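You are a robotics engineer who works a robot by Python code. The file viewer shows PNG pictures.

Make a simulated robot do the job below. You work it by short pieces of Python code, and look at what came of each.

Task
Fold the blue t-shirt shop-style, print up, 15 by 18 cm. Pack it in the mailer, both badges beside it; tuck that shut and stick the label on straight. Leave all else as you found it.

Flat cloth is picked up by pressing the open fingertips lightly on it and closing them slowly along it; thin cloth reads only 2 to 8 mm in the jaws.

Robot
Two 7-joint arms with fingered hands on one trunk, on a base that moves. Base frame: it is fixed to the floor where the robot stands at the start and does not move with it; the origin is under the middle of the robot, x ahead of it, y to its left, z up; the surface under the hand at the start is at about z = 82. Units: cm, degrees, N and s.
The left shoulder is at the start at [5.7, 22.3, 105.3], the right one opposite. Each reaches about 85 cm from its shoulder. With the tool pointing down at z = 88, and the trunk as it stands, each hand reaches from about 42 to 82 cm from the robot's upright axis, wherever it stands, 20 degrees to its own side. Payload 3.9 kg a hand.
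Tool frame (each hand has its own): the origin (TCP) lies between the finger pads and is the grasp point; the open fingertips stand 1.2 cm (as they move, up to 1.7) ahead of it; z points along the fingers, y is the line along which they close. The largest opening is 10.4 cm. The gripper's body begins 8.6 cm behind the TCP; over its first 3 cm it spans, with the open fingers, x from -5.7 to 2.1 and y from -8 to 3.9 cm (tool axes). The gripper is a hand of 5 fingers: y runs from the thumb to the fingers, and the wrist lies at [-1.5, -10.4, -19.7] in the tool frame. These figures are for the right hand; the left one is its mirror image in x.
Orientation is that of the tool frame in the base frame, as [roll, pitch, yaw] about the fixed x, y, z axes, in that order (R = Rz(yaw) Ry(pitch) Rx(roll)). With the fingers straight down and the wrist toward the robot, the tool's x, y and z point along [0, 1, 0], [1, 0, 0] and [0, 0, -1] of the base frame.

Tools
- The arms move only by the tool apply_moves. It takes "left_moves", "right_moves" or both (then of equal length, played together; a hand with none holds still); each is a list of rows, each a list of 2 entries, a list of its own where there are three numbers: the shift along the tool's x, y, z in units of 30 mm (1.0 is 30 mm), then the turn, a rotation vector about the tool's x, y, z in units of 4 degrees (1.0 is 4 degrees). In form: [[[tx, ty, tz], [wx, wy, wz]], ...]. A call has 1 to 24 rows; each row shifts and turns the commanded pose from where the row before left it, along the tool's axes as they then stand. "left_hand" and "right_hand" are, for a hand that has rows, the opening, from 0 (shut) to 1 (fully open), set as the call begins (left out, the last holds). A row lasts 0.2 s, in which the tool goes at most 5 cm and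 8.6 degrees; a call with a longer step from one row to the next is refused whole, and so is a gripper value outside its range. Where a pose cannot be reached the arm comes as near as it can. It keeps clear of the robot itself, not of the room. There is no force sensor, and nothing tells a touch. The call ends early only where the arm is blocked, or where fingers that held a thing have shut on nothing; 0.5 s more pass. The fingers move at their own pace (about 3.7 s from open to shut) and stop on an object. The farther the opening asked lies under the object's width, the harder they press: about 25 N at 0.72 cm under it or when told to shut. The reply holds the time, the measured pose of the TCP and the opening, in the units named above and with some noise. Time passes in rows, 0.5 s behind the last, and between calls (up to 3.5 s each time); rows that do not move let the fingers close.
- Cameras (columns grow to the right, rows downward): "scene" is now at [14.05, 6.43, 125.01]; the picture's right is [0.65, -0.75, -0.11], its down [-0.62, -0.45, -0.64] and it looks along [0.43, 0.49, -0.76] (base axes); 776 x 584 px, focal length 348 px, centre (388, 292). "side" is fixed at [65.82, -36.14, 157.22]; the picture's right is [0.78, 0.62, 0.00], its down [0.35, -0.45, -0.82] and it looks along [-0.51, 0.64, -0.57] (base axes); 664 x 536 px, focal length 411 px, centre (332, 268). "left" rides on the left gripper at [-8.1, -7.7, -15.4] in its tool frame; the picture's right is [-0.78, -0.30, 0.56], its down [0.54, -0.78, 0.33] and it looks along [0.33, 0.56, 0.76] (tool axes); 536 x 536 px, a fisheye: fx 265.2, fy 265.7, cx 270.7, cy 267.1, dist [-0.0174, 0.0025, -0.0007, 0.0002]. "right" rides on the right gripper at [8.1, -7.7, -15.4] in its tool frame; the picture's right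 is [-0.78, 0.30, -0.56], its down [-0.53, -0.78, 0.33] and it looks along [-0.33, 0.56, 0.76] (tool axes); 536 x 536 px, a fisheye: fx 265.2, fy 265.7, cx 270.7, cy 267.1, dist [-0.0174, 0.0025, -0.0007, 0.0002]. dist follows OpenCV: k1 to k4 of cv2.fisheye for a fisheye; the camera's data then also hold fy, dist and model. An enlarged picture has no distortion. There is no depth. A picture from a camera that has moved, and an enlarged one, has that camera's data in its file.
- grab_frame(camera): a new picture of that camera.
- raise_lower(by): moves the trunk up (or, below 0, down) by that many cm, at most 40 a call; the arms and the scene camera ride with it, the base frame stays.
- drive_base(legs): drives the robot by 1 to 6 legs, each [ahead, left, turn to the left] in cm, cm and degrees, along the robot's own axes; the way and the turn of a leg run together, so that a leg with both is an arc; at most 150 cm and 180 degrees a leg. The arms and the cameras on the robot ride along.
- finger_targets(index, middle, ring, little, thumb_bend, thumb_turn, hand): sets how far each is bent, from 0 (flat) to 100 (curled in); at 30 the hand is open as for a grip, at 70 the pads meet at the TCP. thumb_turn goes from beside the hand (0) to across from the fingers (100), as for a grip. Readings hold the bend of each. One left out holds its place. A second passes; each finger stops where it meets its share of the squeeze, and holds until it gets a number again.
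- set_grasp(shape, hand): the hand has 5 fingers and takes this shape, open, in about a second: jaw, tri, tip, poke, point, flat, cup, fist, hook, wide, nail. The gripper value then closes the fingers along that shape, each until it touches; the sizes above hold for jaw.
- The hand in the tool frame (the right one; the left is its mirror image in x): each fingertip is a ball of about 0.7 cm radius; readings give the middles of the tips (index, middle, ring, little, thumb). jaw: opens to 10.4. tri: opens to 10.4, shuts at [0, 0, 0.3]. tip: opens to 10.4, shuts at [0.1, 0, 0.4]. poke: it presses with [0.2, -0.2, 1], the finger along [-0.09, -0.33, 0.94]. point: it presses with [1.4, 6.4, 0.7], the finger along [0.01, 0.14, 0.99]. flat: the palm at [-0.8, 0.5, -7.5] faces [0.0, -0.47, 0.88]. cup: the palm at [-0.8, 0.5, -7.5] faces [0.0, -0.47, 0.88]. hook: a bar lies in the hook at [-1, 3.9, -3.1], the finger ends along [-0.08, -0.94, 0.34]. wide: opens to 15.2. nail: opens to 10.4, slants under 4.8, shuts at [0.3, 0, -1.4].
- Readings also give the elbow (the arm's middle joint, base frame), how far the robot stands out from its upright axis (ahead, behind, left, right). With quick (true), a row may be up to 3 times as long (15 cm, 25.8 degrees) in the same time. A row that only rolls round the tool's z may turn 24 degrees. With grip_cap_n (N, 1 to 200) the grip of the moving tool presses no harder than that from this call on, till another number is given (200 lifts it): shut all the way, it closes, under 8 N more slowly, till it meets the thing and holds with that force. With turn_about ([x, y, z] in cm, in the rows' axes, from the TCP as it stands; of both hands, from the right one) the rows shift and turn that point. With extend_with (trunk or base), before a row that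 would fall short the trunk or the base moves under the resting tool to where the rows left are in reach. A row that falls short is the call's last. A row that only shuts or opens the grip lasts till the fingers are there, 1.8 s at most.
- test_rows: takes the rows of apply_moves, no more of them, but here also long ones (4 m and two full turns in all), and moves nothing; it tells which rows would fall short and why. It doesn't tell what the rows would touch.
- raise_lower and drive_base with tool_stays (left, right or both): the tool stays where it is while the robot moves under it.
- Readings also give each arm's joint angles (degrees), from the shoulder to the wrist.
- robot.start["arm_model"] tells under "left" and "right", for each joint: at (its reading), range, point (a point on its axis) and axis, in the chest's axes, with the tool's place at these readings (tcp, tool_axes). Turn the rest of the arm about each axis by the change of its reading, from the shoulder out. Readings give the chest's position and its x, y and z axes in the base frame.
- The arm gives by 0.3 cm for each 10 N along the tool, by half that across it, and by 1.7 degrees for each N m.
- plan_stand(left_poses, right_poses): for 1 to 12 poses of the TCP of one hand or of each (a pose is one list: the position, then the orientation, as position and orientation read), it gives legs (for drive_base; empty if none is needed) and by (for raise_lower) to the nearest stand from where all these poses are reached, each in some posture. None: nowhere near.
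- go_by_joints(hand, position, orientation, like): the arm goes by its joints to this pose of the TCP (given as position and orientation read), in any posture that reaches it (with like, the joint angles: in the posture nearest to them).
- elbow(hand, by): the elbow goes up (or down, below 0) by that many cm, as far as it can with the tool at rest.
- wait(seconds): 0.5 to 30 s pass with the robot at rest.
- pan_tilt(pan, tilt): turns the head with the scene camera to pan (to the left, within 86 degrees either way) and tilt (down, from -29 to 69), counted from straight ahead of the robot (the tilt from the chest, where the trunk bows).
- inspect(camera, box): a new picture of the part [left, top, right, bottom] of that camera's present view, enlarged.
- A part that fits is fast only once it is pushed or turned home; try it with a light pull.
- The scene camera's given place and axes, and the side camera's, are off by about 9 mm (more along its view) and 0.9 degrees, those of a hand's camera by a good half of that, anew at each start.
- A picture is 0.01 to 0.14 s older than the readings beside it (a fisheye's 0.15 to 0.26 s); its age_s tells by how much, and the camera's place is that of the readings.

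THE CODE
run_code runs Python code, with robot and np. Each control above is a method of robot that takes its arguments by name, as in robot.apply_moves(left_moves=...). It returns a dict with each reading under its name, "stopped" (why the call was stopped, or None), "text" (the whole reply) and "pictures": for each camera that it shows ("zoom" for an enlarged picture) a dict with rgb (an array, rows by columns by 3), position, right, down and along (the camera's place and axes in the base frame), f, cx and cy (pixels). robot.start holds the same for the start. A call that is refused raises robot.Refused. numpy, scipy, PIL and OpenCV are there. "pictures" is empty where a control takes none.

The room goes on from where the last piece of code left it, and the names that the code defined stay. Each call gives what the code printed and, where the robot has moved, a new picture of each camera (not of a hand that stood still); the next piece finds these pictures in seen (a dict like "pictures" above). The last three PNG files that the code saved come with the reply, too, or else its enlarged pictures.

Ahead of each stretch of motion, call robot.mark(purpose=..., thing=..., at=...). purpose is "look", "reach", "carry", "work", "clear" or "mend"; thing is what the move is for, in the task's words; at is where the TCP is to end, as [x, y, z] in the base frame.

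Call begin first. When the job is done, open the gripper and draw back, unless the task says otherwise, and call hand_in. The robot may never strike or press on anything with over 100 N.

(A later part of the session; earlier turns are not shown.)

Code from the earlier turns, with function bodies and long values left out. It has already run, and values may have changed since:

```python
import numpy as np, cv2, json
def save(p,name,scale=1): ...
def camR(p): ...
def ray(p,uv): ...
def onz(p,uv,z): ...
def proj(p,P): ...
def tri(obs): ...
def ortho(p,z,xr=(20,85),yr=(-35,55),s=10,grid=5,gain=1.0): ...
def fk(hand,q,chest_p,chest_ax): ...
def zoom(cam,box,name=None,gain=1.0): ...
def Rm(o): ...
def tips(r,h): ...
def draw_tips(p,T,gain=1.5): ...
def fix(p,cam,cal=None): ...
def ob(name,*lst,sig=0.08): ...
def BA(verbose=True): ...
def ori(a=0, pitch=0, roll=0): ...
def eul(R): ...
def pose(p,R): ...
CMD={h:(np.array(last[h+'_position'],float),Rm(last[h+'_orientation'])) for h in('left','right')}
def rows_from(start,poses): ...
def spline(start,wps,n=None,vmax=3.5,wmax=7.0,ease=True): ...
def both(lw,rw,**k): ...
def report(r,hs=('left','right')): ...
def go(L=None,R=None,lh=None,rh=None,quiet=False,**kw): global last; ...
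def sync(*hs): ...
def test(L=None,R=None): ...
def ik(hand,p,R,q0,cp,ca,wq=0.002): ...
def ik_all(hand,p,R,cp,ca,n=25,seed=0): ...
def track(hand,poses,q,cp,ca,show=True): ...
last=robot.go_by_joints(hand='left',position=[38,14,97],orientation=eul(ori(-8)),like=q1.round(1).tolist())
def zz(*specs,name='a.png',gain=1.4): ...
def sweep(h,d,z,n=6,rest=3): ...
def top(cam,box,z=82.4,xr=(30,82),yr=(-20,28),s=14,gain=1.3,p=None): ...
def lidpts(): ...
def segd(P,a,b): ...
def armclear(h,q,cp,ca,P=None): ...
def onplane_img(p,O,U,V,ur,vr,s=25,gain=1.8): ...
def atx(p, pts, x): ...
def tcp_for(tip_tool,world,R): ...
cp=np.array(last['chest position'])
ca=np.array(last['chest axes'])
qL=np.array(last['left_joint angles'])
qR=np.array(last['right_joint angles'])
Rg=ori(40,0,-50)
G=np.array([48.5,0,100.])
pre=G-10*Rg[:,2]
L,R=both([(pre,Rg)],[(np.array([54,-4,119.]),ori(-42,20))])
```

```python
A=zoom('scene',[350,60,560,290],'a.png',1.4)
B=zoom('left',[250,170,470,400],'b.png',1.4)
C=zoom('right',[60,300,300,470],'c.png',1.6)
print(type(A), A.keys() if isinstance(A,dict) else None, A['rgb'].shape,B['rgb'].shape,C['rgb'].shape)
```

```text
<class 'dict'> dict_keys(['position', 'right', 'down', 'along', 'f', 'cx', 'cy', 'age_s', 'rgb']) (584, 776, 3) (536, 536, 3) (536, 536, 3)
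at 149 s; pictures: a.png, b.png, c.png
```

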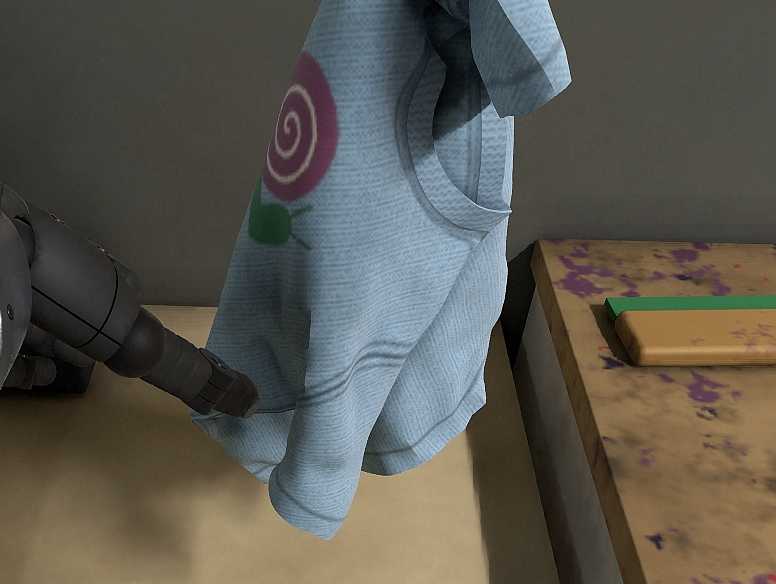

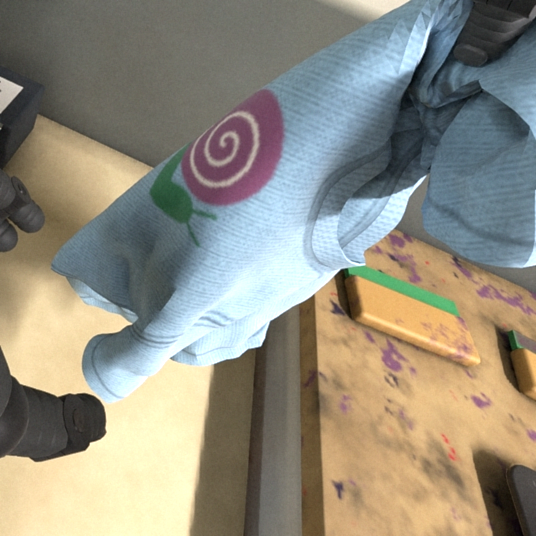

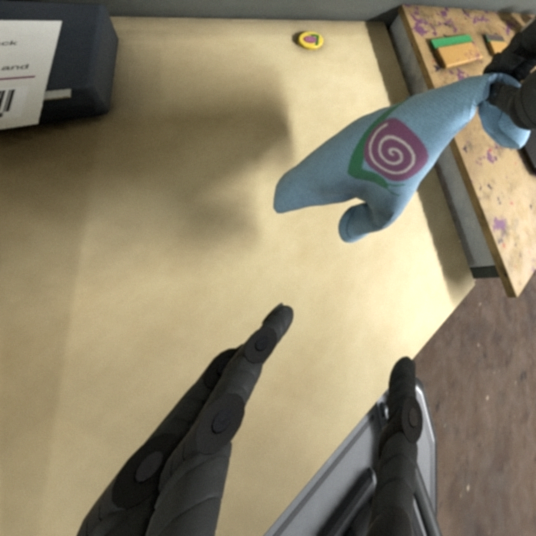

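```python
fA=fix(A,'scene'); fB=fix(B,'left'); fC=fix(C,'right')
for nm,a,b in [('armhole ridge',(303,400),(141,336)),('armhole top',(408,350),(240,318)),('cuff low',(328,539),(107,402)),('collar side',(511,211),(364,263)),('snail c',(290,128),(228,142)),('antenna',(311,248),(197,245)),('hemA',(191,418),(51,266)),('ridge up',(311,315),(178,288))]:
    print(nm,tri([(fA,a),(fB,b)]))
print(tri([(fA,(290,128)),(fC,(392,153))]))
for z in [98,100,102,104]:
    print(z,[onz(fC,uv,z).round(1) for uv in [(385,226),(372,210),(400,210)]])
```

```text
armhole ridge (array([ 48.47,   0.18, 100.21]), array([0.07, 0.07]))
armhole top (array([ 52.33,  -5.1 , 100.86]), array([0.21, 0.21]))
cuff low (array([48.3 , -1.47, 90.9 ]), array([0.19, 0.19]))
collar side (array([ 55.36,  -9.17, 106.49]), array([0.04, 0.04]))
snail c (array([ 53.56,   1.45, 110.81]), array([0.03, 0.03]))
antenna (array([ 50.51,   0.33, 106.81]), array([0.07, 0.07]))
hemA (array([54.54,  6.68, 94.27]), array([0.07, 0.07]))
ridge up (array([4.9590e+01, 4.0000e-02, 1.0415e+02]), array([0.08, 0.08]))
(array([ 53.04,   1.58, 110.91]), array([0.13, 0.13]))
98 [array([47.9, -1. , 98. ]), array([50. , -0.2, 98. ]), array([48.5, -2.8, 98. ])]
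100 [array([ 48.1,  -0.3, 100. ]), array([ 50. ,   0.5, 100. ]), array([ 48.6,  -2. , 100. ])]
102 [array([ 48.2,   0.4, 102. ]), array([ 50. ,   1.1, 102. ]), array([ 48.7,  -1.2, 102. ])]
104 [array([ 48.3,   1.1, 104. ]), array([ 50. ,   1.7, 104. ]), array([ 48.8,  -0.5, 104. ])]
at 149 s; pictures: none, as the robot has not moved
```

```python
cp=np.array(last['chest position']); ca=np.array(last['chest axes'])
qL=np.array(last['left_joint angles']); qR=np.array(last['right_joint angles'])
for a,ro in [(50,-50),(50,-60),(45,-55)]:
    Rg=ori(a,0,ro)
    G=np.array([50.3,-2.1,99.9])
    L=spline(CMD['left'],[(G-4*Rg[:,2],Rg),(G,Rg)],n=8)
    print(a,ro,Rg[:,2].round(2)); track('left',L[3::2],qL,cp,ca)
    print([ (G+Rg@np.array(t)).round(1) for t in [(-0.6,3.7,0.4),(1.1,3.7,0.4),(2.8,3.7,0),(0,-3.7,0.3)]])
```

```text
50 -50 [ 0.59 -0.49 -0.64]
   [ 46.7   1.2 103.7] e 0.0 q [ 109.   25.  -79.  125.   46. -105.  153.] elb [ 32.  34. 111.] wr [ 28.   4. 115.]
   [ 48.8  -0.9 101.6] e 0.0 q [ 107.   20.  -82.  119.   42. -105.  156.] elb [ 33.  31. 110.] wr [ 30.   1. 113.]
   [50.3 -2.1 99.9] e 0.0 q [ 105.   19.  -84.  116.   39. -103.  156.] elb [ 33.  30. 109.] wr [ 31.   0. 111.]
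[array([ 53.2,   0.3, 100.1]), array([52.4,  1. , 98.8]), array([51.3,  1.9, 97.8]), array([48.1, -5.1, 99.7])]
50 -60 [ 0.66 -0.56 -0.5 ]
   [ 46.4   1.5 103. ] e 0.0 q [ 105.   28.  -80.  130.   37. -104.  159.] elb [ 32.  35. 109.] wr [ 27.   6. 112.]
   [ 48.5  -0.7 101.2] e 0.0 q [ 103.   23.  -84.  125.   30. -104.  162.] elb [ 33.  33. 107.] wr [ 28.   3. 110.]
   [50.3 -2.1 99.9] e 0.0 q [ 102.   21.  -86.  120.   28. -101.  162.] elb [ 33.  31. 107.] wr [ 30.   1. 108.]
[array([ 53.2,   0.3, 100.2]), array([52.5,  0.9, 98.7]), array([51.6,  1.6, 97.5]), array([48.1, -5.1, 99.8])]
45 -55 [ 0.58 -0.58 -0.57]
   [ 46.8   1.6 103.4] e 0.0 q [ 106.   30.  -78.  128.   41. -100.  152.] elb [ 31.  36. 109.] wr [ 28.   6. 114.]
   [ 48.8  -0.7 101.4] e 0.0 q [104.  25. -82. 124.  36. -99. 155.] elb [ 32.  34. 108.] wr [ 29.   4. 111.]
   [50.3 -2.1 99.9] e 0.0 q [102.  23. -84. 120.  33. -97. 155.] elb [ 33.  33. 107.] wr [ 31.   3. 110.]
[array([ 53.4,   0. , 100.2]), array([52.7,  0.7, 98.8]), array([51.8,  1.7, 97.6]), array([47.9, -4.9, 99.7])]
at 149 s; pictures: none, as the robot has not moved
```

```python
Rg=ori(50,0,-50)
G=np.array([50.2,-2.3,99.9])
L=spline(CMD['left'],[(G-4*Rg[:,2],Rg),(G,Rg)],n=8)
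robot.mark(purpose='reach',thing='blue t-shirt (second shoulder)',at=G.tolist())
r=go(L,None,lh=0.58)
A=zoom('scene',[350,60,560,290],'a.png',1.4)
B=zoom('left',[190,200,400,420],'b.png',1.4)
C=zoom('right',[60,320,280,500],'c.png',1.6)
```

```text
t 150.7 stopped: None
  left [50.21 -2.33 99.88] err [ 0.01 -0.03 -0.02] [-0.2  0.   0.1] open 6.0 bend [47.0, 46.0, 47.0, 48.0, 47.0, 100.0] elbow [33.3, 30.0, 108.8] q [105.1, 17.7, -84.0, 115.3, 38.9, -103.4, 155.9]
     tips [[53.12, -0.0, 100.11], [52.34, 0.82, 98.73], [51.27, 1.78, 97.76], [49.94, 2.73, 97.44], [47.94, -5.38, 99.7]]
at 151 s; pictures: scene, left, side, a.png, b.png, c.png
```

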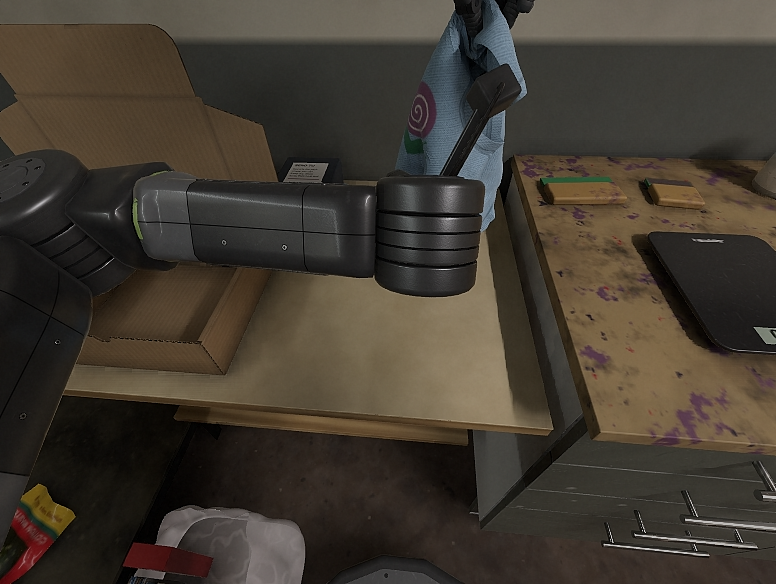

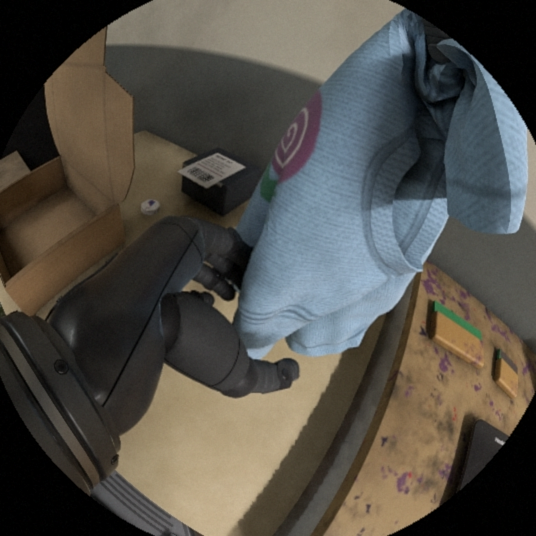

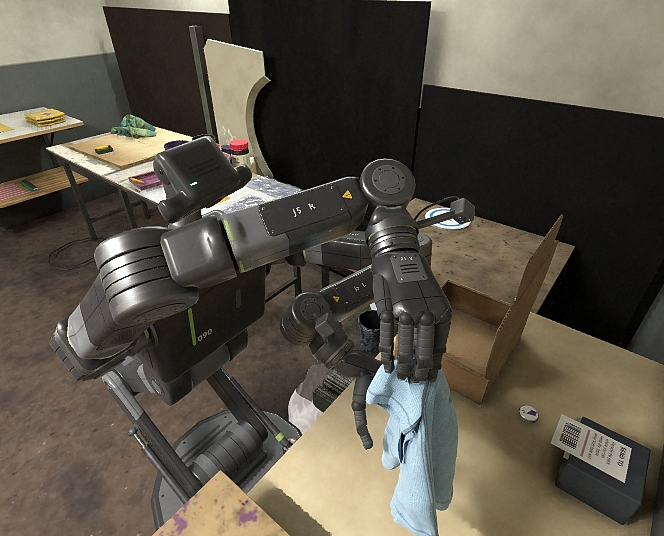

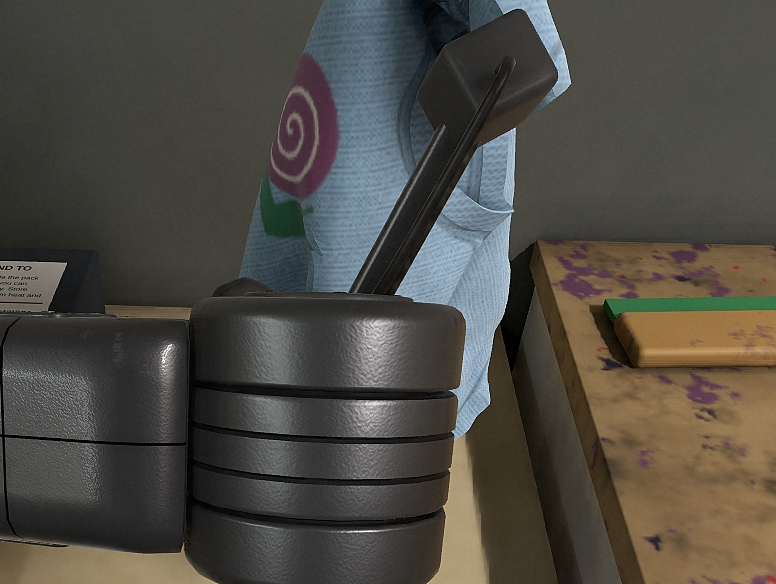

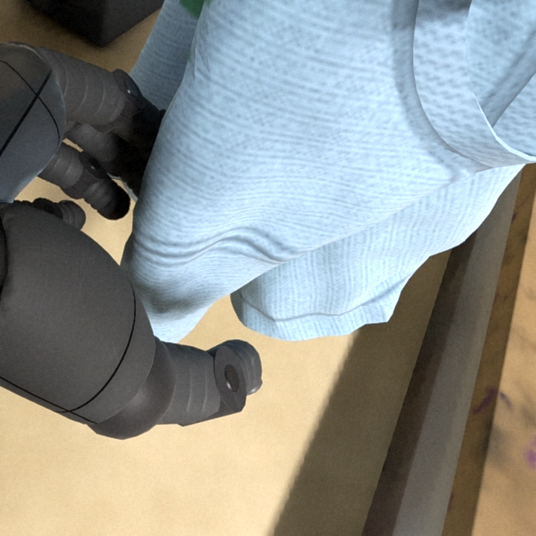

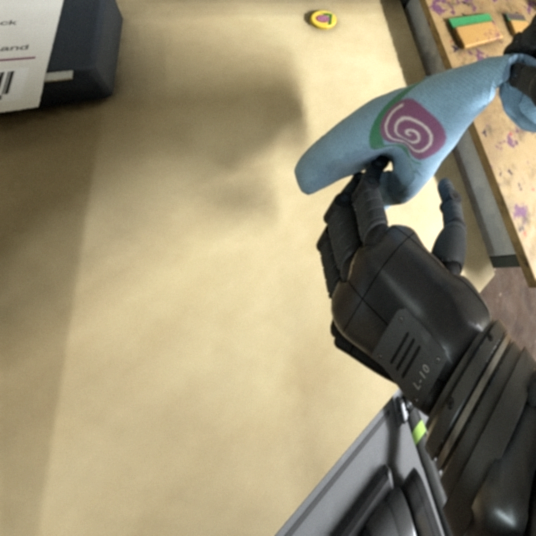

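```python
G2=G+1.3*Rg[:,1]+0.4*Rg[:,2]
L=spline(CMD['left'],[(G2,Rg)],n=9,ease=False)+[(G2,Rg)]*3
robot.mark(purpose='work',thing='blue t-shirt (pinch second shoulder)',at=G2.round(1).tolist())
r=go(L,None,lh=0.0)
B=zoom('left',[190,200,400,420],'b.png',1.4)
C=zoom('right',[60,320,280,500],'c.png',1.6)
```

```text
t 154.3 stopped: None
  left [51.17 -1.49 99.7 ] err [-0.1   0.01  0.06] [-0.2  0.   0.2] open 0.0 bend [70.0, 72.0, 72.0, 45.0, 69.0, 100.0] elbow [33.1, 30.9, 108.8] q [105.6, 19.4, -84.5, 114.8, 39.0, -101.3, 155.0]
     tips [[51.81, -1.73, 99.97], [50.75, -1.21, 98.52], [49.8, -0.34, 97.61], [51.07, 4.09, 97.11], [50.61, -2.68, 99.51]]
at 155 s; pictures: scene, left, side, b.png, c.png
```

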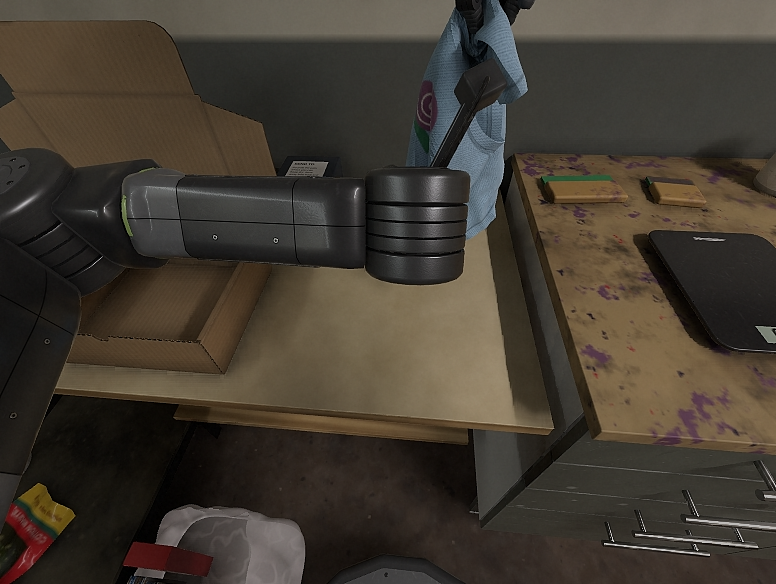

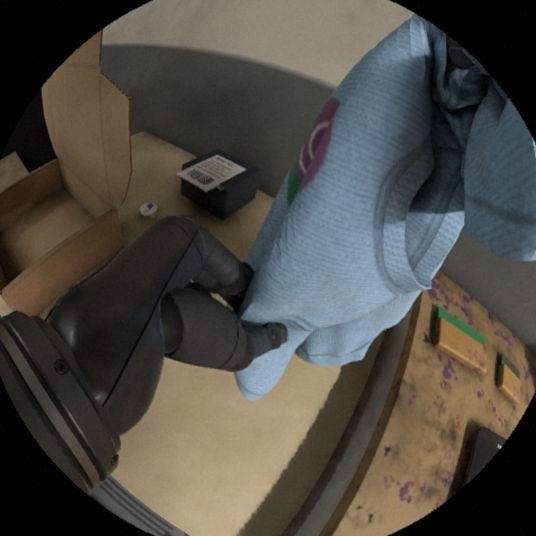

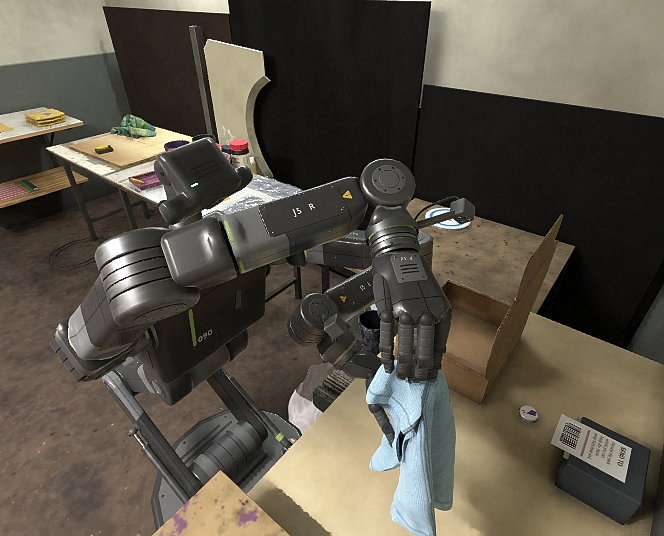

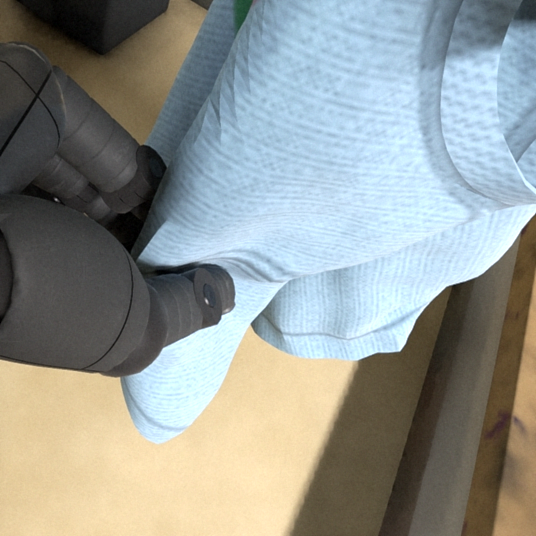

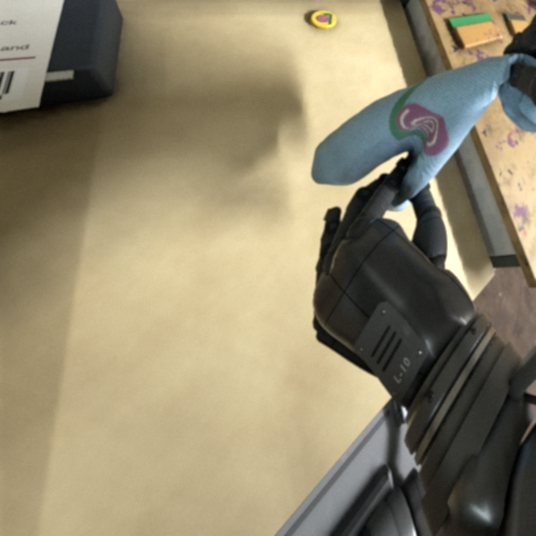

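```python
from scipy.spatial.transform import Rotation as Rot, Slerp
def slerpR(R0,R1,s):
    return R0@Rot.from_rotvec(Rot.from_matrix(R0.T@R1).as_rotvec()*s).as_matrix()
def handpts(h,p,R):
    m=1 if h=='right' else -1
    S=[]
    # (tool point, radius)
    S.append(((8.1*m,-7.7,-15.4),2.4))
    for s in np.linspace(0.3,0.8,3): S.append((tuple(np.array([0*m,-7.5,-14.5])*(1-s)+s*np.array([8.1*m,-7.7,-15.4])),1.0))
    S.append(((-1.5*m,-10.4,-19.7),4.6))
    S.append(((-1.5*m,-6.5,-14.5),4.0))
    S.append(((-1.5*m,-2,-9.5),4.3))
    S.append(((-1.5*m,1.5,-4.5),3.6))
    S.append(((0,-3,-4),1.8))
    S.append(((-1.0*m,0,0),2.0))
    return [(p+R@np.array(t),r) for t,r in S]
def hh(L,R):
    out=[]
    for (pl,Rl),(pr,Rr) in zip(L,R):
        a=handpts('left',pl,Rl); b=handpts('right',pr,Rr)
        out.append(min(np.linalg.norm(x-y)-r1-r2 for x,r1 in a for y,r2 in b))
    return np.round(out,1)
def sm(s): 
    s=np.clip(s,0,1); return s*s*(3-2*s)
pl0,Rl0=CMD['left']; pr0,Rr0=CMD['right']
pr1=np.array([40,-7.,114]); Rl1=ori(-10,20,0); Rr1=ori(5,20,25)
d0=pl0-pr0; d1=np.array([0,20.,0])
n=22; L=[];R=[]
for i in range(1,n+1):
    s=i/n
    u=sm(s)
    ang=np.arccos(d0@d1/np.linalg.norm(d0)/np.linalg.norm(d1))
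    d=(np.sin((1-u)*ang)*d0+np.sin(u*ang)*d1)/np.sin(ang)
    pr=pr0+(pr1-pr0)*np.array([u,sm(s*1.3),sm((s-0.4)/0.6)])
    L.append((pr+d,slerpR(Rl0,Rl1,sm(s*1.15))))
    R.append((pr,slerpR(Rr0,Rr1,sm(s*1.4))))
print(hh(L,R))
cp=np.array(last['chest position']); ca=np.array(last['chest axes'])
qL=np.array(last['left_joint angles']); qR=np.array(last['right_joint angles'])
t=test(L,R)
track('left',L[1::2],qL,cp,ca); print(); track('right',R[1::2],qR,cp,ca)
```

```text
[ 7.2  7.1  7.   6.8  6.8  6.8  7.1  7.7  8.4  9.3  9.6  9.8 10.1 10.5
 10.6 10.5 10.4 10.2 10.   9.9  9.9  9.8]
every row is in reach
left fingertips at the last pose, as now bent (base frame): [[40.2, 12.2, 113.7], [40.2, 14.0, 113.6], [40.3, 15.7, 114.0], [43.9, 16.7, 116.5], [39.0, 13.1, 113.2]]
right fingertips at the last pose, as now bent (base frame): [[40.3, -6.3, 114.0], [40.4, -7.9, 113.3], [40.5, -9.6, 112.8], [40.7, -11.5, 113.4], [39.1, -7.1, 113.4]]
   [51.  -1.  99.7] e 0.0 q [ 106.   21.  -85.  116.   39. -100.  153.] elb [ 33.  32. 109.] wr [ 32.   2. 111.]
   [ 50.1   0.5 100.1] e 0.0 q [108.  25. -85. 119.  41. -99. 147.] elb [ 32.  34. 110.] wr [ 31.   3. 112.]
   [ 48.9   2.7 101. ] e 0.0 q [110.  30. -85. 123.  43. -96. 139.] elb [ 31.  36. 111.] wr [ 30.   6. 113.]
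   [ 47.5   5.2 102.5] e 0.0 q [114.  36. -84. 127.  48. -93. 127.] elb [ 29.  39. 112.] wr [ 29.   9. 115.]
   [ 45.9   7.7 104.6] e 0.0 q [118.  41. -83. 129.  54. -90. 113.] elb [ 26.  42. 114.] wr [ 28.  12. 118.]
   [ 44.4   9.8 106.9] e 0.0 q [122.  46. -80. 129.  61. -87.  98.] elb [ 24.  44. 115.] wr [ 27.  14. 121.]
   [ 43.1  11.4 109.1] e 0.0 q [126.  48. -78. 129.  67. -86.  85.] elb [ 23.  45. 116.] wr [ 26.  16. 123.]
   [ 41.8  12.3 111.1] e 0.0 q [128.  50. -76. 127.  73. -87.  74.] elb [ 22.  45. 117.] wr [ 26.  17. 126.]
   [ 40.9  12.8 112.7] e 0.0 q [131.  50. -75. 126.  76. -88.  69.] elb [ 21.  46. 117.] wr [ 25.  17. 128.]
   [ 40.2  13.  113.7] e 0.0 q [132.  50. -74. 125.  78. -89.  67.] elb [ 21.  45. 118.] wr [ 24.  17. 129.]
   [ 40.  13. 114.] e 0.0 q [132.  50. -74. 125.  79. -89.  67.] elb [ 21.  45. 118.] wr [ 24.  17. 129.]

   [ 53.7  -4.1 119. ] e 0.0 q [ 146.   -0. -106.   65.   81. -103.   91.] elb [ 25. -21. 129.] wr [ 40.   5. 134.]
   [ 52.8  -4.4 119. ] e 0.0 q [ 147.    6. -103.   74.   81.  -99.   92.] elb [ 24. -24. 129.] wr [ 38.   2. 134.]
   [ 51.4  -4.9 119. ] e 0.0 q [ 147.   14. -100.   85.   80.  -93.   92.] elb [ 24. -29. 129.] wr [ 35.  -2. 134.]
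   [ 49.8  -5.4 119. ] e 0.0 q [147.  23. -96.  95.  80. -86.  91.] elb [ 23. -34. 128.] wr [ 33.  -6. 134.]
   [ 48.   -5.9 118.9] e 0.0 q [145.  32. -92. 103.  80. -78.  87.] elb [ 22. -39. 126.] wr [ 31. -11. 133.]
   [ 46.   -6.4 118.3] e 0.0 q [142.  40. -89. 109.  81. -71.  83.] elb [ 21. -42. 123.] wr [ 30. -15. 132.]
   [ 44.2  -6.8 117.3] e 0.0 q [140.  45. -88. 115.  82. -65.  81.] elb [ 20. -45. 121.] wr [ 29. -17. 130.]
   [ 42.6  -7.  116.2] e 0.0 q [139.  48. -87. 119.  82. -64.  82.] elb [ 20. -46. 120.] wr [ 28. -18. 129.]
   [ 41.2  -7.  115.1] e 0.0 q [140.  49. -87. 123.  81. -64.  85.] elb [ 19. -46. 120.] wr [ 26. -18. 128.]
   [ 40.3  -7.  114.3] e 0.0 q [140.  50. -87. 125.  80. -65.  87.] elb [ 19. -47. 120.] wr [ 26. -18. 127.]
   [ 40.  -7. 114.] e 0.0 q [140.  50. -87. 126.  80. -65.  87.] elb [ 19. -47. 120.] wr [ 25. -18. 127.]
at 155 s; pictures: scene, side
```

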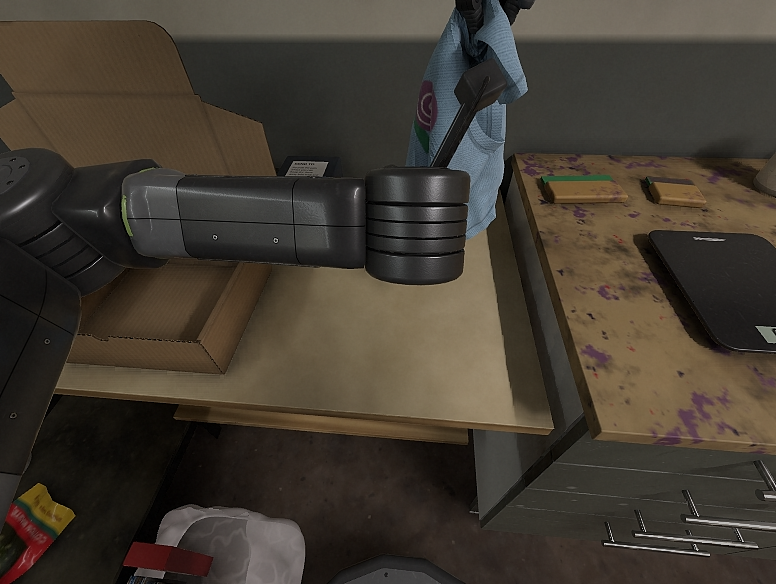

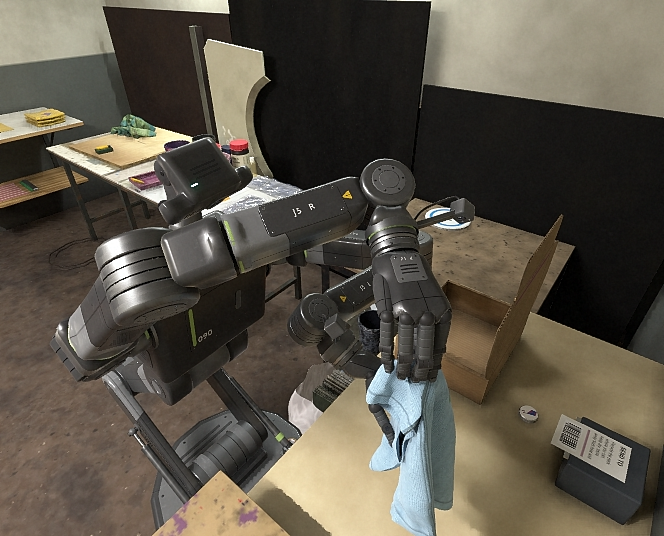

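```python
robot.mark(purpose='mend',thing='blue t-shirt (spread it between both hands)',at=[40,13,114])
r=go(L,R)
zz(('scene',[180,0,620,400]),('side',[240,280,480,500]),name='a.png')
```

```text
t 160.6 stopped: None
  left [ 39.98  12.98 113.97] err [-0.02 -0.02 -0.03] [-0.1  0.2 -0. ] open 0.0 bend [70.0, 71.0, 72.0, 45.0, 69.0, 100.0] elbow [20.4, 45.5, 118.4] q [133.1, 49.2, -74.4, 124.7, 79.2, -88.6, 67.3]
     tips [[40.28, 12.25, 113.67], [40.32, 14.03, 113.59], [40.42, 15.68, 113.83], [44.03, 16.61, 116.46], [39.1, 12.87, 113.27]]
  right [ 39.86  -7.11 114.01] err [-0.14 -0.11  0.01] [-0.2 -0.1 -0.3] open 0.0 bend [69.0, 71.0, 72.0, 72.0, 70.0, 100.0] elbow [18.5, -46.8, 119.8] q [140.0, 50.9, -87.4, 126.6, 80.2, -64.7, 87.2]
     tips [[40.27, -6.36, 113.94], [40.39, -7.94, 113.3], [40.49, -9.59, 112.78], [40.71, -11.45, 113.4], [39.14, -7.08, 113.46]]
at 161 s; pictures: scene, right, left, side, a.png
```

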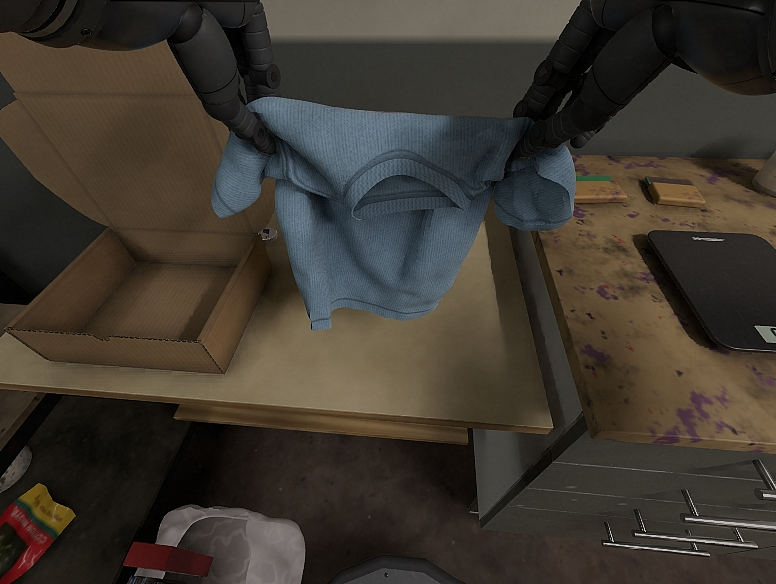

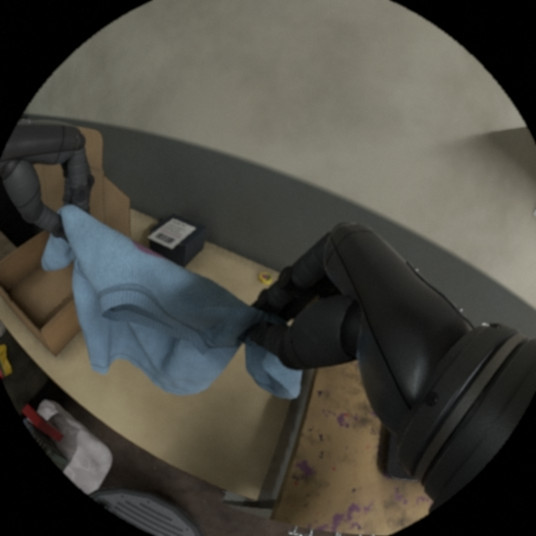

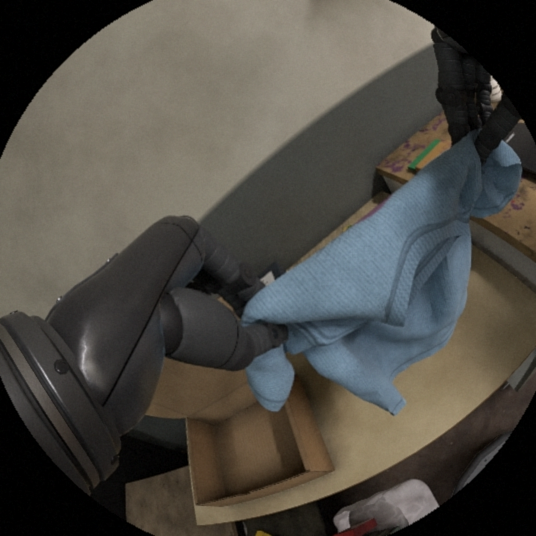

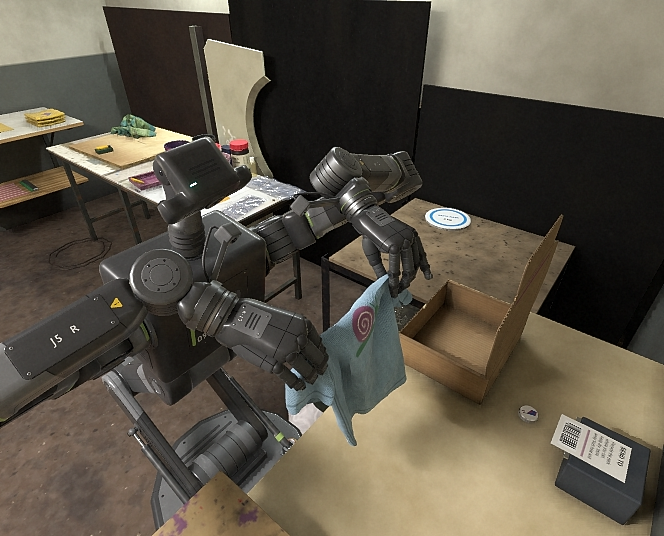

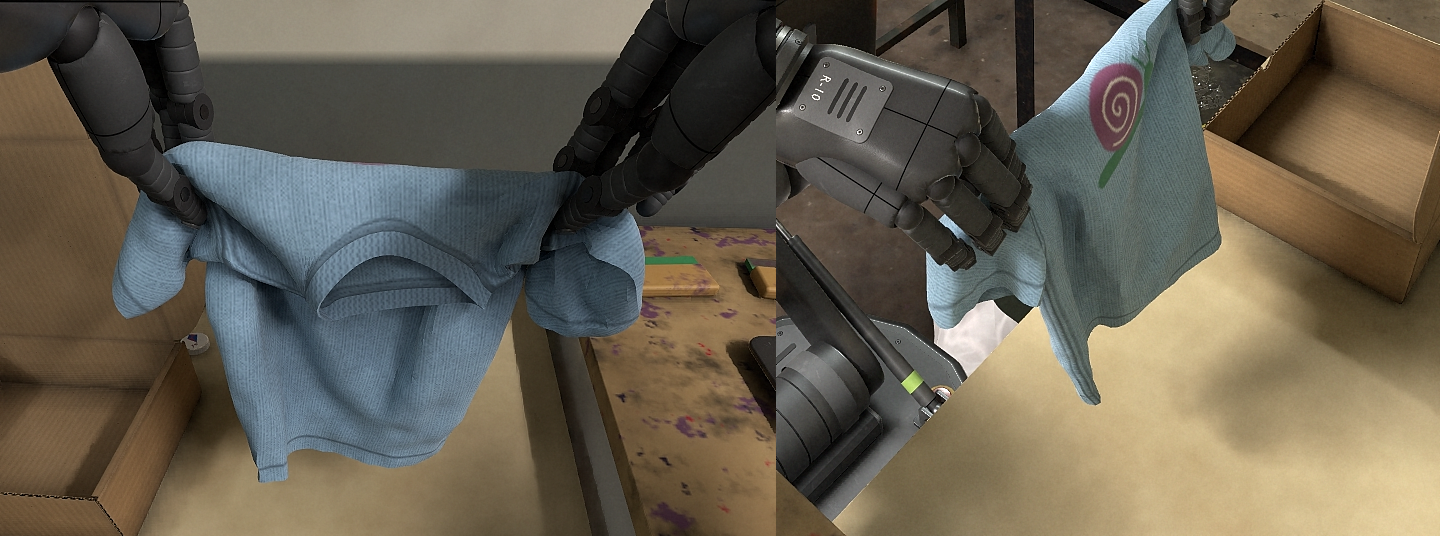

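```python
A=zoom('scene',[250,170,530,380],'a.png',1.5)
B=zoom('side',[270,320,450,470],'b.png',1.5)
C=zoom('right',[50,260,290,430],'c.png',1.6)
D=zoom('left',[280,240,490,430],'d.png',1.6)
```

```text
at 161 s; pictures: b.png, c.png, d.png
```

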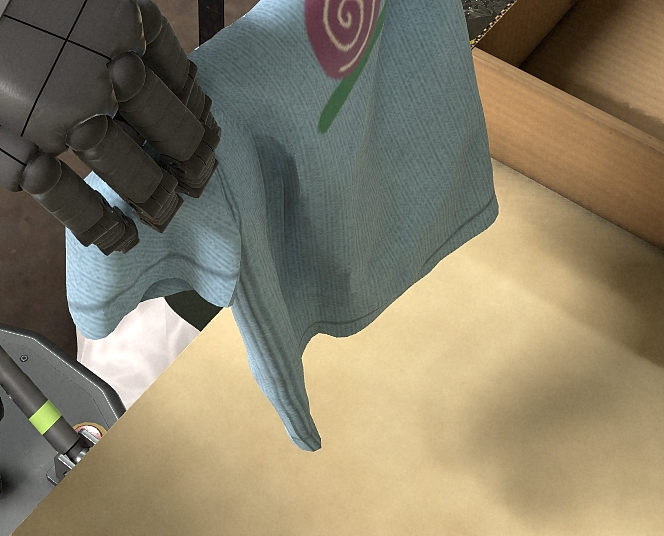

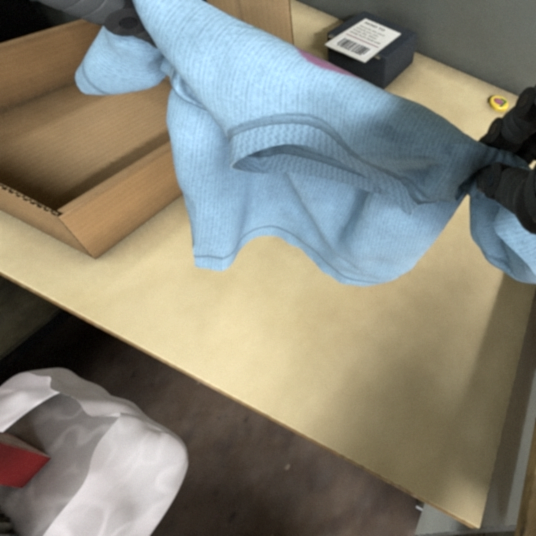

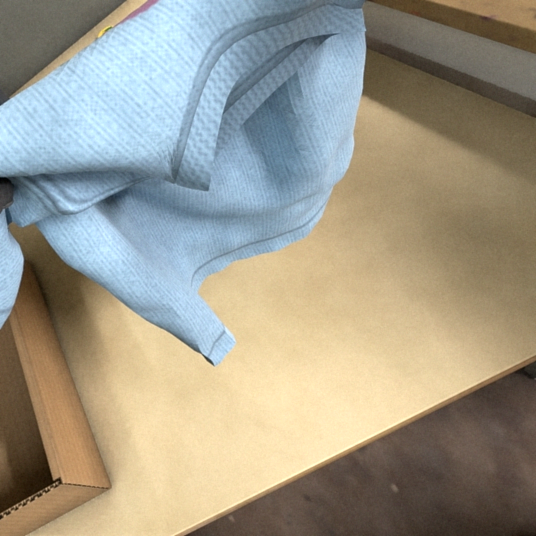

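```python
save(A,'a.png')
fA=fix(A,'scene'); fB=fix(B,'side'); fC=fix(C,'right'); fD=fix(D,'left')
print('left hem corner',tri([(fC,(196,267)),(fD,(215,365))]))
print('left hem corner2',tri([(fC,(228,268)),(fD,(236,342))]))
print('collar L',tri([(fC,(233,168)),(fD,(209,190))]))
for z in [86,88,90,92]:
    print(z,'R corner',onz(fB,(318,448),z).round(1),'valley',onz(fB,(315,335),z).round(1),'Lend',onz(fB,(497,215),z).round(1),' C',onz(fC,(275,236),z).round(1),onz(fC,(370,285),z).round(1),' D',onz(fD,(197,290),z).round(1),onz(fD,(315,232),z).round(1))
```

```text
left hem corner (array([35.13, 11.88, 93.81]), array([0.08, 0.08]))
left hem corner2 (array([35.92, 10.06, 93.27]), array([0.11, 0.11]))
collar L (array([ 35.75,   5.93, 109.52]), array([0.01, 0.01]))
86 R corner [42.   0.4 86. ] valley [37.9  5.8 86. ] Lend [41.7 19.5 86. ]  C [42.3 12.3 86. ] [42.   0.6 86. ]  D [42.2 10.8 86. ] [41.3  0.5 86. ]
88 R corner [42.7 -0.6 88. ] valley [38.7  4.6 88. ] Lend [42.3 17.9 88. ]  C [41.6 11.4 88. ] [41.3  0.2 88. ]  D [41.5 10.7 88. ] [40.5  0.9 88. ]
90 R corner [43.3 -1.7 90. ] valley [39.5  3.4 90. ] Lend [43.  16.3 90. ]  C [40.9 10.5 90. ] [40.6 -0.2 90. ]  D [40.7 10.5 90. ] [39.8  1.2 90. ]
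92 R corner [44.  -2.7 92. ] valley [40.3  2.2 92. ] Lend [43.7 14.7 92. ]  C [40.1  9.6 92. ] [39.9 -0.6 92. ]  D [39.9 10.3 92. ] [39.1  1.5 92. ]
at 161 s; pictures: a.png
```

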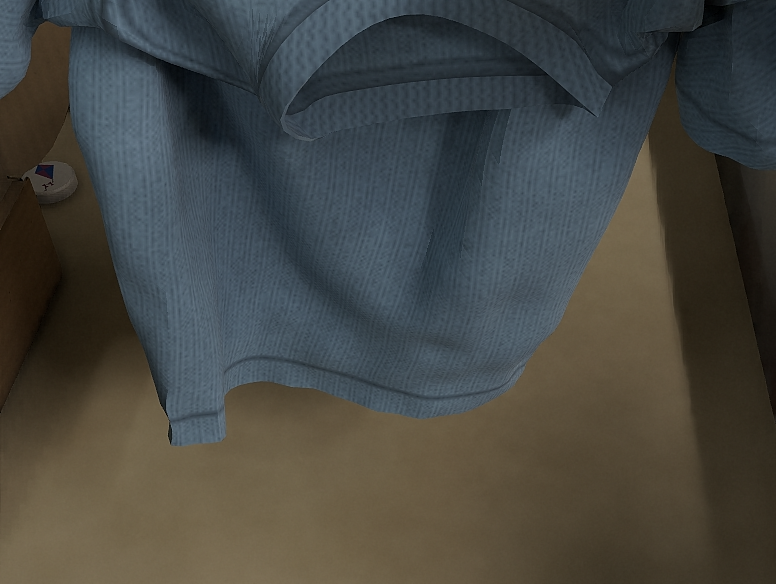

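```python
cp=np.array(last['chest position']); ca=np.array(last['chest axes'])
qL=np.array(last['left_joint angles']); qR=np.array(last['right_joint angles'])
W=[((35.5,0,111.5),10),((33,-3.5,107),3),((35,-0.5,102.5),3),((41.5,2,97.5),3),((49,2,91.5),-2),((55,1.8,87),-8),((58,1.8,85.3),-10)]
lw=[(np.array(c)+[0,10.1,0],ori(-15,p,0)) for c,p in W]
rw=[(np.array(c)-[0,10.1,0],ori(3,p,22)) for c,p in W]
L,R=both(lw,rw,n=24)
print(hh(L,R))
t=test(L,R)
track('left',L[1::2],qL,cp,ca); print(); track('right',R[1::2],qR,cp,ca)
```

```text
[9.8 9.7 9.5 9.3 9.1 8.9 8.7 8.8 8.8 8.7 8.7 8.7 8.7 8.7 8.6 8.5 8.4 8.3
 8.1 8.  7.8 7.8 7.7 7.7]
every row is in reach
left fingertips at the last pose, as now bent (base frame): [[58.0, 11.1, 84.8], [58.1, 12.8, 84.9], [58.5, 14.5, 85.3], [63.0, 14.9, 85.8], [56.8, 12.0, 85.1]]
right fingertips at the last pose, as now bent (base frame): [[58.2, -7.7, 85.0], [58.0, -9.3, 84.5], [57.9, -11.0, 84.2], [58.3, -12.9, 84.8], [57.0, -8.4, 85.2]]
   [ 38.5  12.2 113.5] e 0.0 q [133.  49. -74. 125.  83. -89.  67.] elb [ 21.  45. 119.] wr [ 23.  17. 129.]
   [ 35.9  10.5 111.9] e 0.0 q [134.  46. -73. 126.  89. -91.  68.] elb [ 21.  44. 119.] wr [ 23.  15. 129.]
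   [ 33.5   7.4 108.8] e 0.0 q [133.  41. -75. 128.  92. -92.  75.] elb [ 23.  42. 120.] wr [ 22.  12. 127.]
   [ 33.4   7.4 105.2] e 0.0 q [130.  41. -77. 131.  90. -90.  78.] elb [ 24.  42. 119.] wr [ 23.  12. 124.]
   [ 35.5  10.  101.8] e 0.0 q [125.  47. -80. 133.  84. -86.  73.] elb [ 23.  44. 116.] wr [ 25.  14. 121.]
   [39.  11.7 99.2] e 0.0 q [120.  50. -84. 130.  78. -82.  68.] elb [ 23.  45. 113.] wr [ 28.  16. 118.]
   [42.8 12.1 96.5] e 0.0 q [116.  49. -87. 125.  73. -78.  64.] elb [ 24.  45. 112.] wr [ 32.  16. 116.]
   [46.3 12.1 93.6] e 0.0 q [112.  47. -89. 117.  71. -74.  59.] elb [ 25.  44. 111.] wr [ 37.  16. 113.]
   [49.9 12.1 90.8] e 0.0 q [109.  43. -91. 108.  71. -71.  54.] elb [ 27.  43. 109.] wr [ 41.  16. 111.]
   [53.6 11.9 88. ] e 0.0 q [106.  38. -92.  97.  73. -69.  48.] elb [ 29.  40. 108.] wr [ 46.  15. 109.]
   [56.5 11.9 86.1] e 0.0 q [104.  33. -93.  86.  75. -68.  41.] elb [ 30.  38. 107.] wr [ 50.  15. 107.]
   [58.  11.9 85.3] e 0.0 q [103.  31. -93.  81.  77. -67.  38.] elb [ 31.  37. 107.] wr [ 52.  15. 107.]

   [ 38.5  -7.8 113.5] e 0.0 q [141.  51. -87. 127.  84. -67.  87.] elb [ 18. -47. 120.] wr [ 24. -18. 127.]
   [ 36.   -9.7 111.9] e 0.0 q [143.  54. -87. 129.  91. -72.  86.] elb [ 17. -48. 120.] wr [ 23. -19. 127.]
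   [ 33.5 -12.7 108.9] e 0.0 q [142.  60. -87. 134.  96. -73.  84.] elb [ 15. -50. 117.] wr [ 22. -22. 125.]
   [ 33.4 -12.9 105.3] e 0.0 q [139.  62. -89. 137.  94. -71.  85.] elb [ 15. -51. 116.] wr [ 23. -22. 122.]
   [ 35.5 -10.2 101.9] e 0.0 q [133.  56. -93. 137.  84. -68.  91.] elb [ 18. -49. 116.] wr [ 25. -20. 119.]
   [39.  -8.5 99.2] e 0.0 q [128.  52. -96. 133.  76. -64.  93.] elb [ 21. -47. 115.] wr [ 28. -18. 116.]
   [42.7 -8.1 96.5] e 0.0 q [123.  49. -99. 126.  72. -61.  90.] elb [ 23. -46. 114.] wr [ 32. -17. 114.]
   [46.3 -8.1 93.6] e 0.0 q [ 119.   46. -101.  119.   71.  -57.   86.] elb [ 25. -45. 113.] wr [ 36. -17. 111.]
   [49.9 -8.1 90.8] e 0.0 q [ 115.   43. -103.  109.   74.  -53.   80.] elb [ 26. -44. 111.] wr [ 41. -17. 109.]
   [53.6 -8.3 88. ] e 0.0 q [ 111.   39. -103.   98.   79.  -51.   71.] elb [ 28. -42. 110.] wr [ 46. -17. 107.]
   [56.5 -8.3 86.1] e 0.0 q [ 108.   35. -102.   88.   84.  -51.   63.] elb [ 30. -40. 109.] wr [ 49. -17. 105.]
   [58.  -8.3 85.3] e 0.0 q [ 106.   33. -102.   83.   87.  -51.   59.] elb [ 30. -39. 108.] wr [ 51. -17. 105.]
at 161 s; pictures: scene, side
```

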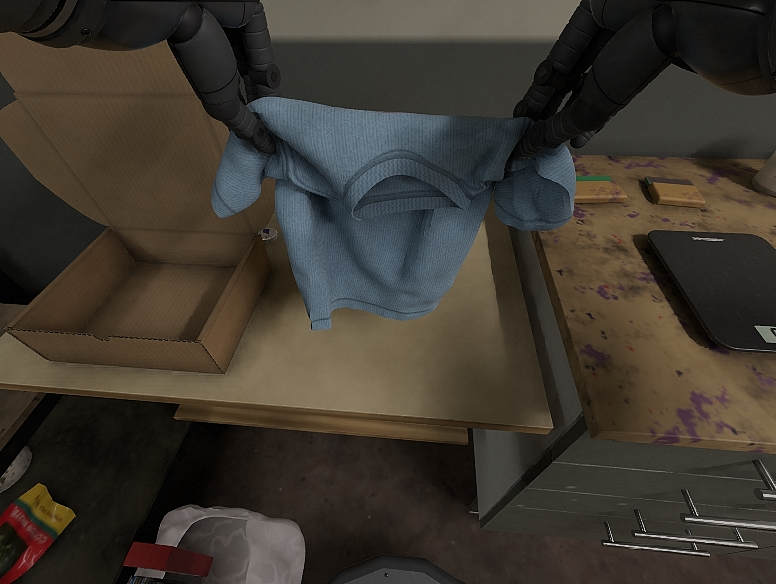

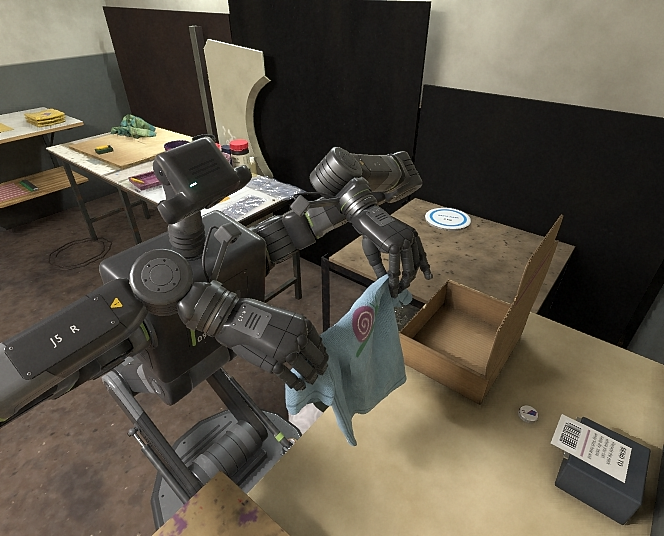

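```python
W=[((35.5,0,111.5),10),((33.5,-3.5,107),3),((35,-0.5,102.7),3),((40,1.8,98.5),3)]
lw=[(np.array(c)+[0,10.1,0],ori(-15,p,0)) for c,p in W]
rw=[(np.array(c)-[0,10.1,0],ori(3,p,22)) for c,p in W]
L,R=both(lw,rw,n=15)
robot.mark(purpose='mend',thing='blue t-shirt (lay it flat again)',at=[40,11.9,98.5])
r=go(L,R)
zz(('scene',[200,100,600,420]),('side',[240,320,460,510]),name='a.png')
```

```text
t 164.2 stopped: None
  left [39.95 11.88 98.48] err [-0.05 -0.02 -0.02] [0.  0.1 0.1] open 0.0 bend [70.0, 71.0, 72.0, 45.0, 69.0, 100.0] elbow [23.1, 45.6, 113.1] q [118.9, 49.5, -84.5, 129.3, 76.2, -81.4, 67.4]
     tips [[40.09, 11.15, 98.07], [40.27, 12.92, 98.07], [40.58, 14.55, 98.36], [44.86, 14.99, 99.89], [38.86, 12.01, 97.99]]
  right [39.87 -8.43 98.49] err [-0.13 -0.13 -0.01] [ 0.1 -0.1  0.1] open 0.0 bend [69.0, 71.0, 72.0, 72.0, 70.0, 100.0] elbow [21.1, -47.1, 115.3] q [127.2, 51.7, -97.6, 131.8, 74.2, -63.0, 92.4]
     tips [[40.27, -7.71, 98.26], [40.15, -9.33, 97.72], [40.04, -11.0, 97.31], [40.38, -12.83, 97.97], [39.02, -8.39, 98.16]]
at 165 s; pictures: scene, right, left, side, a.png
```

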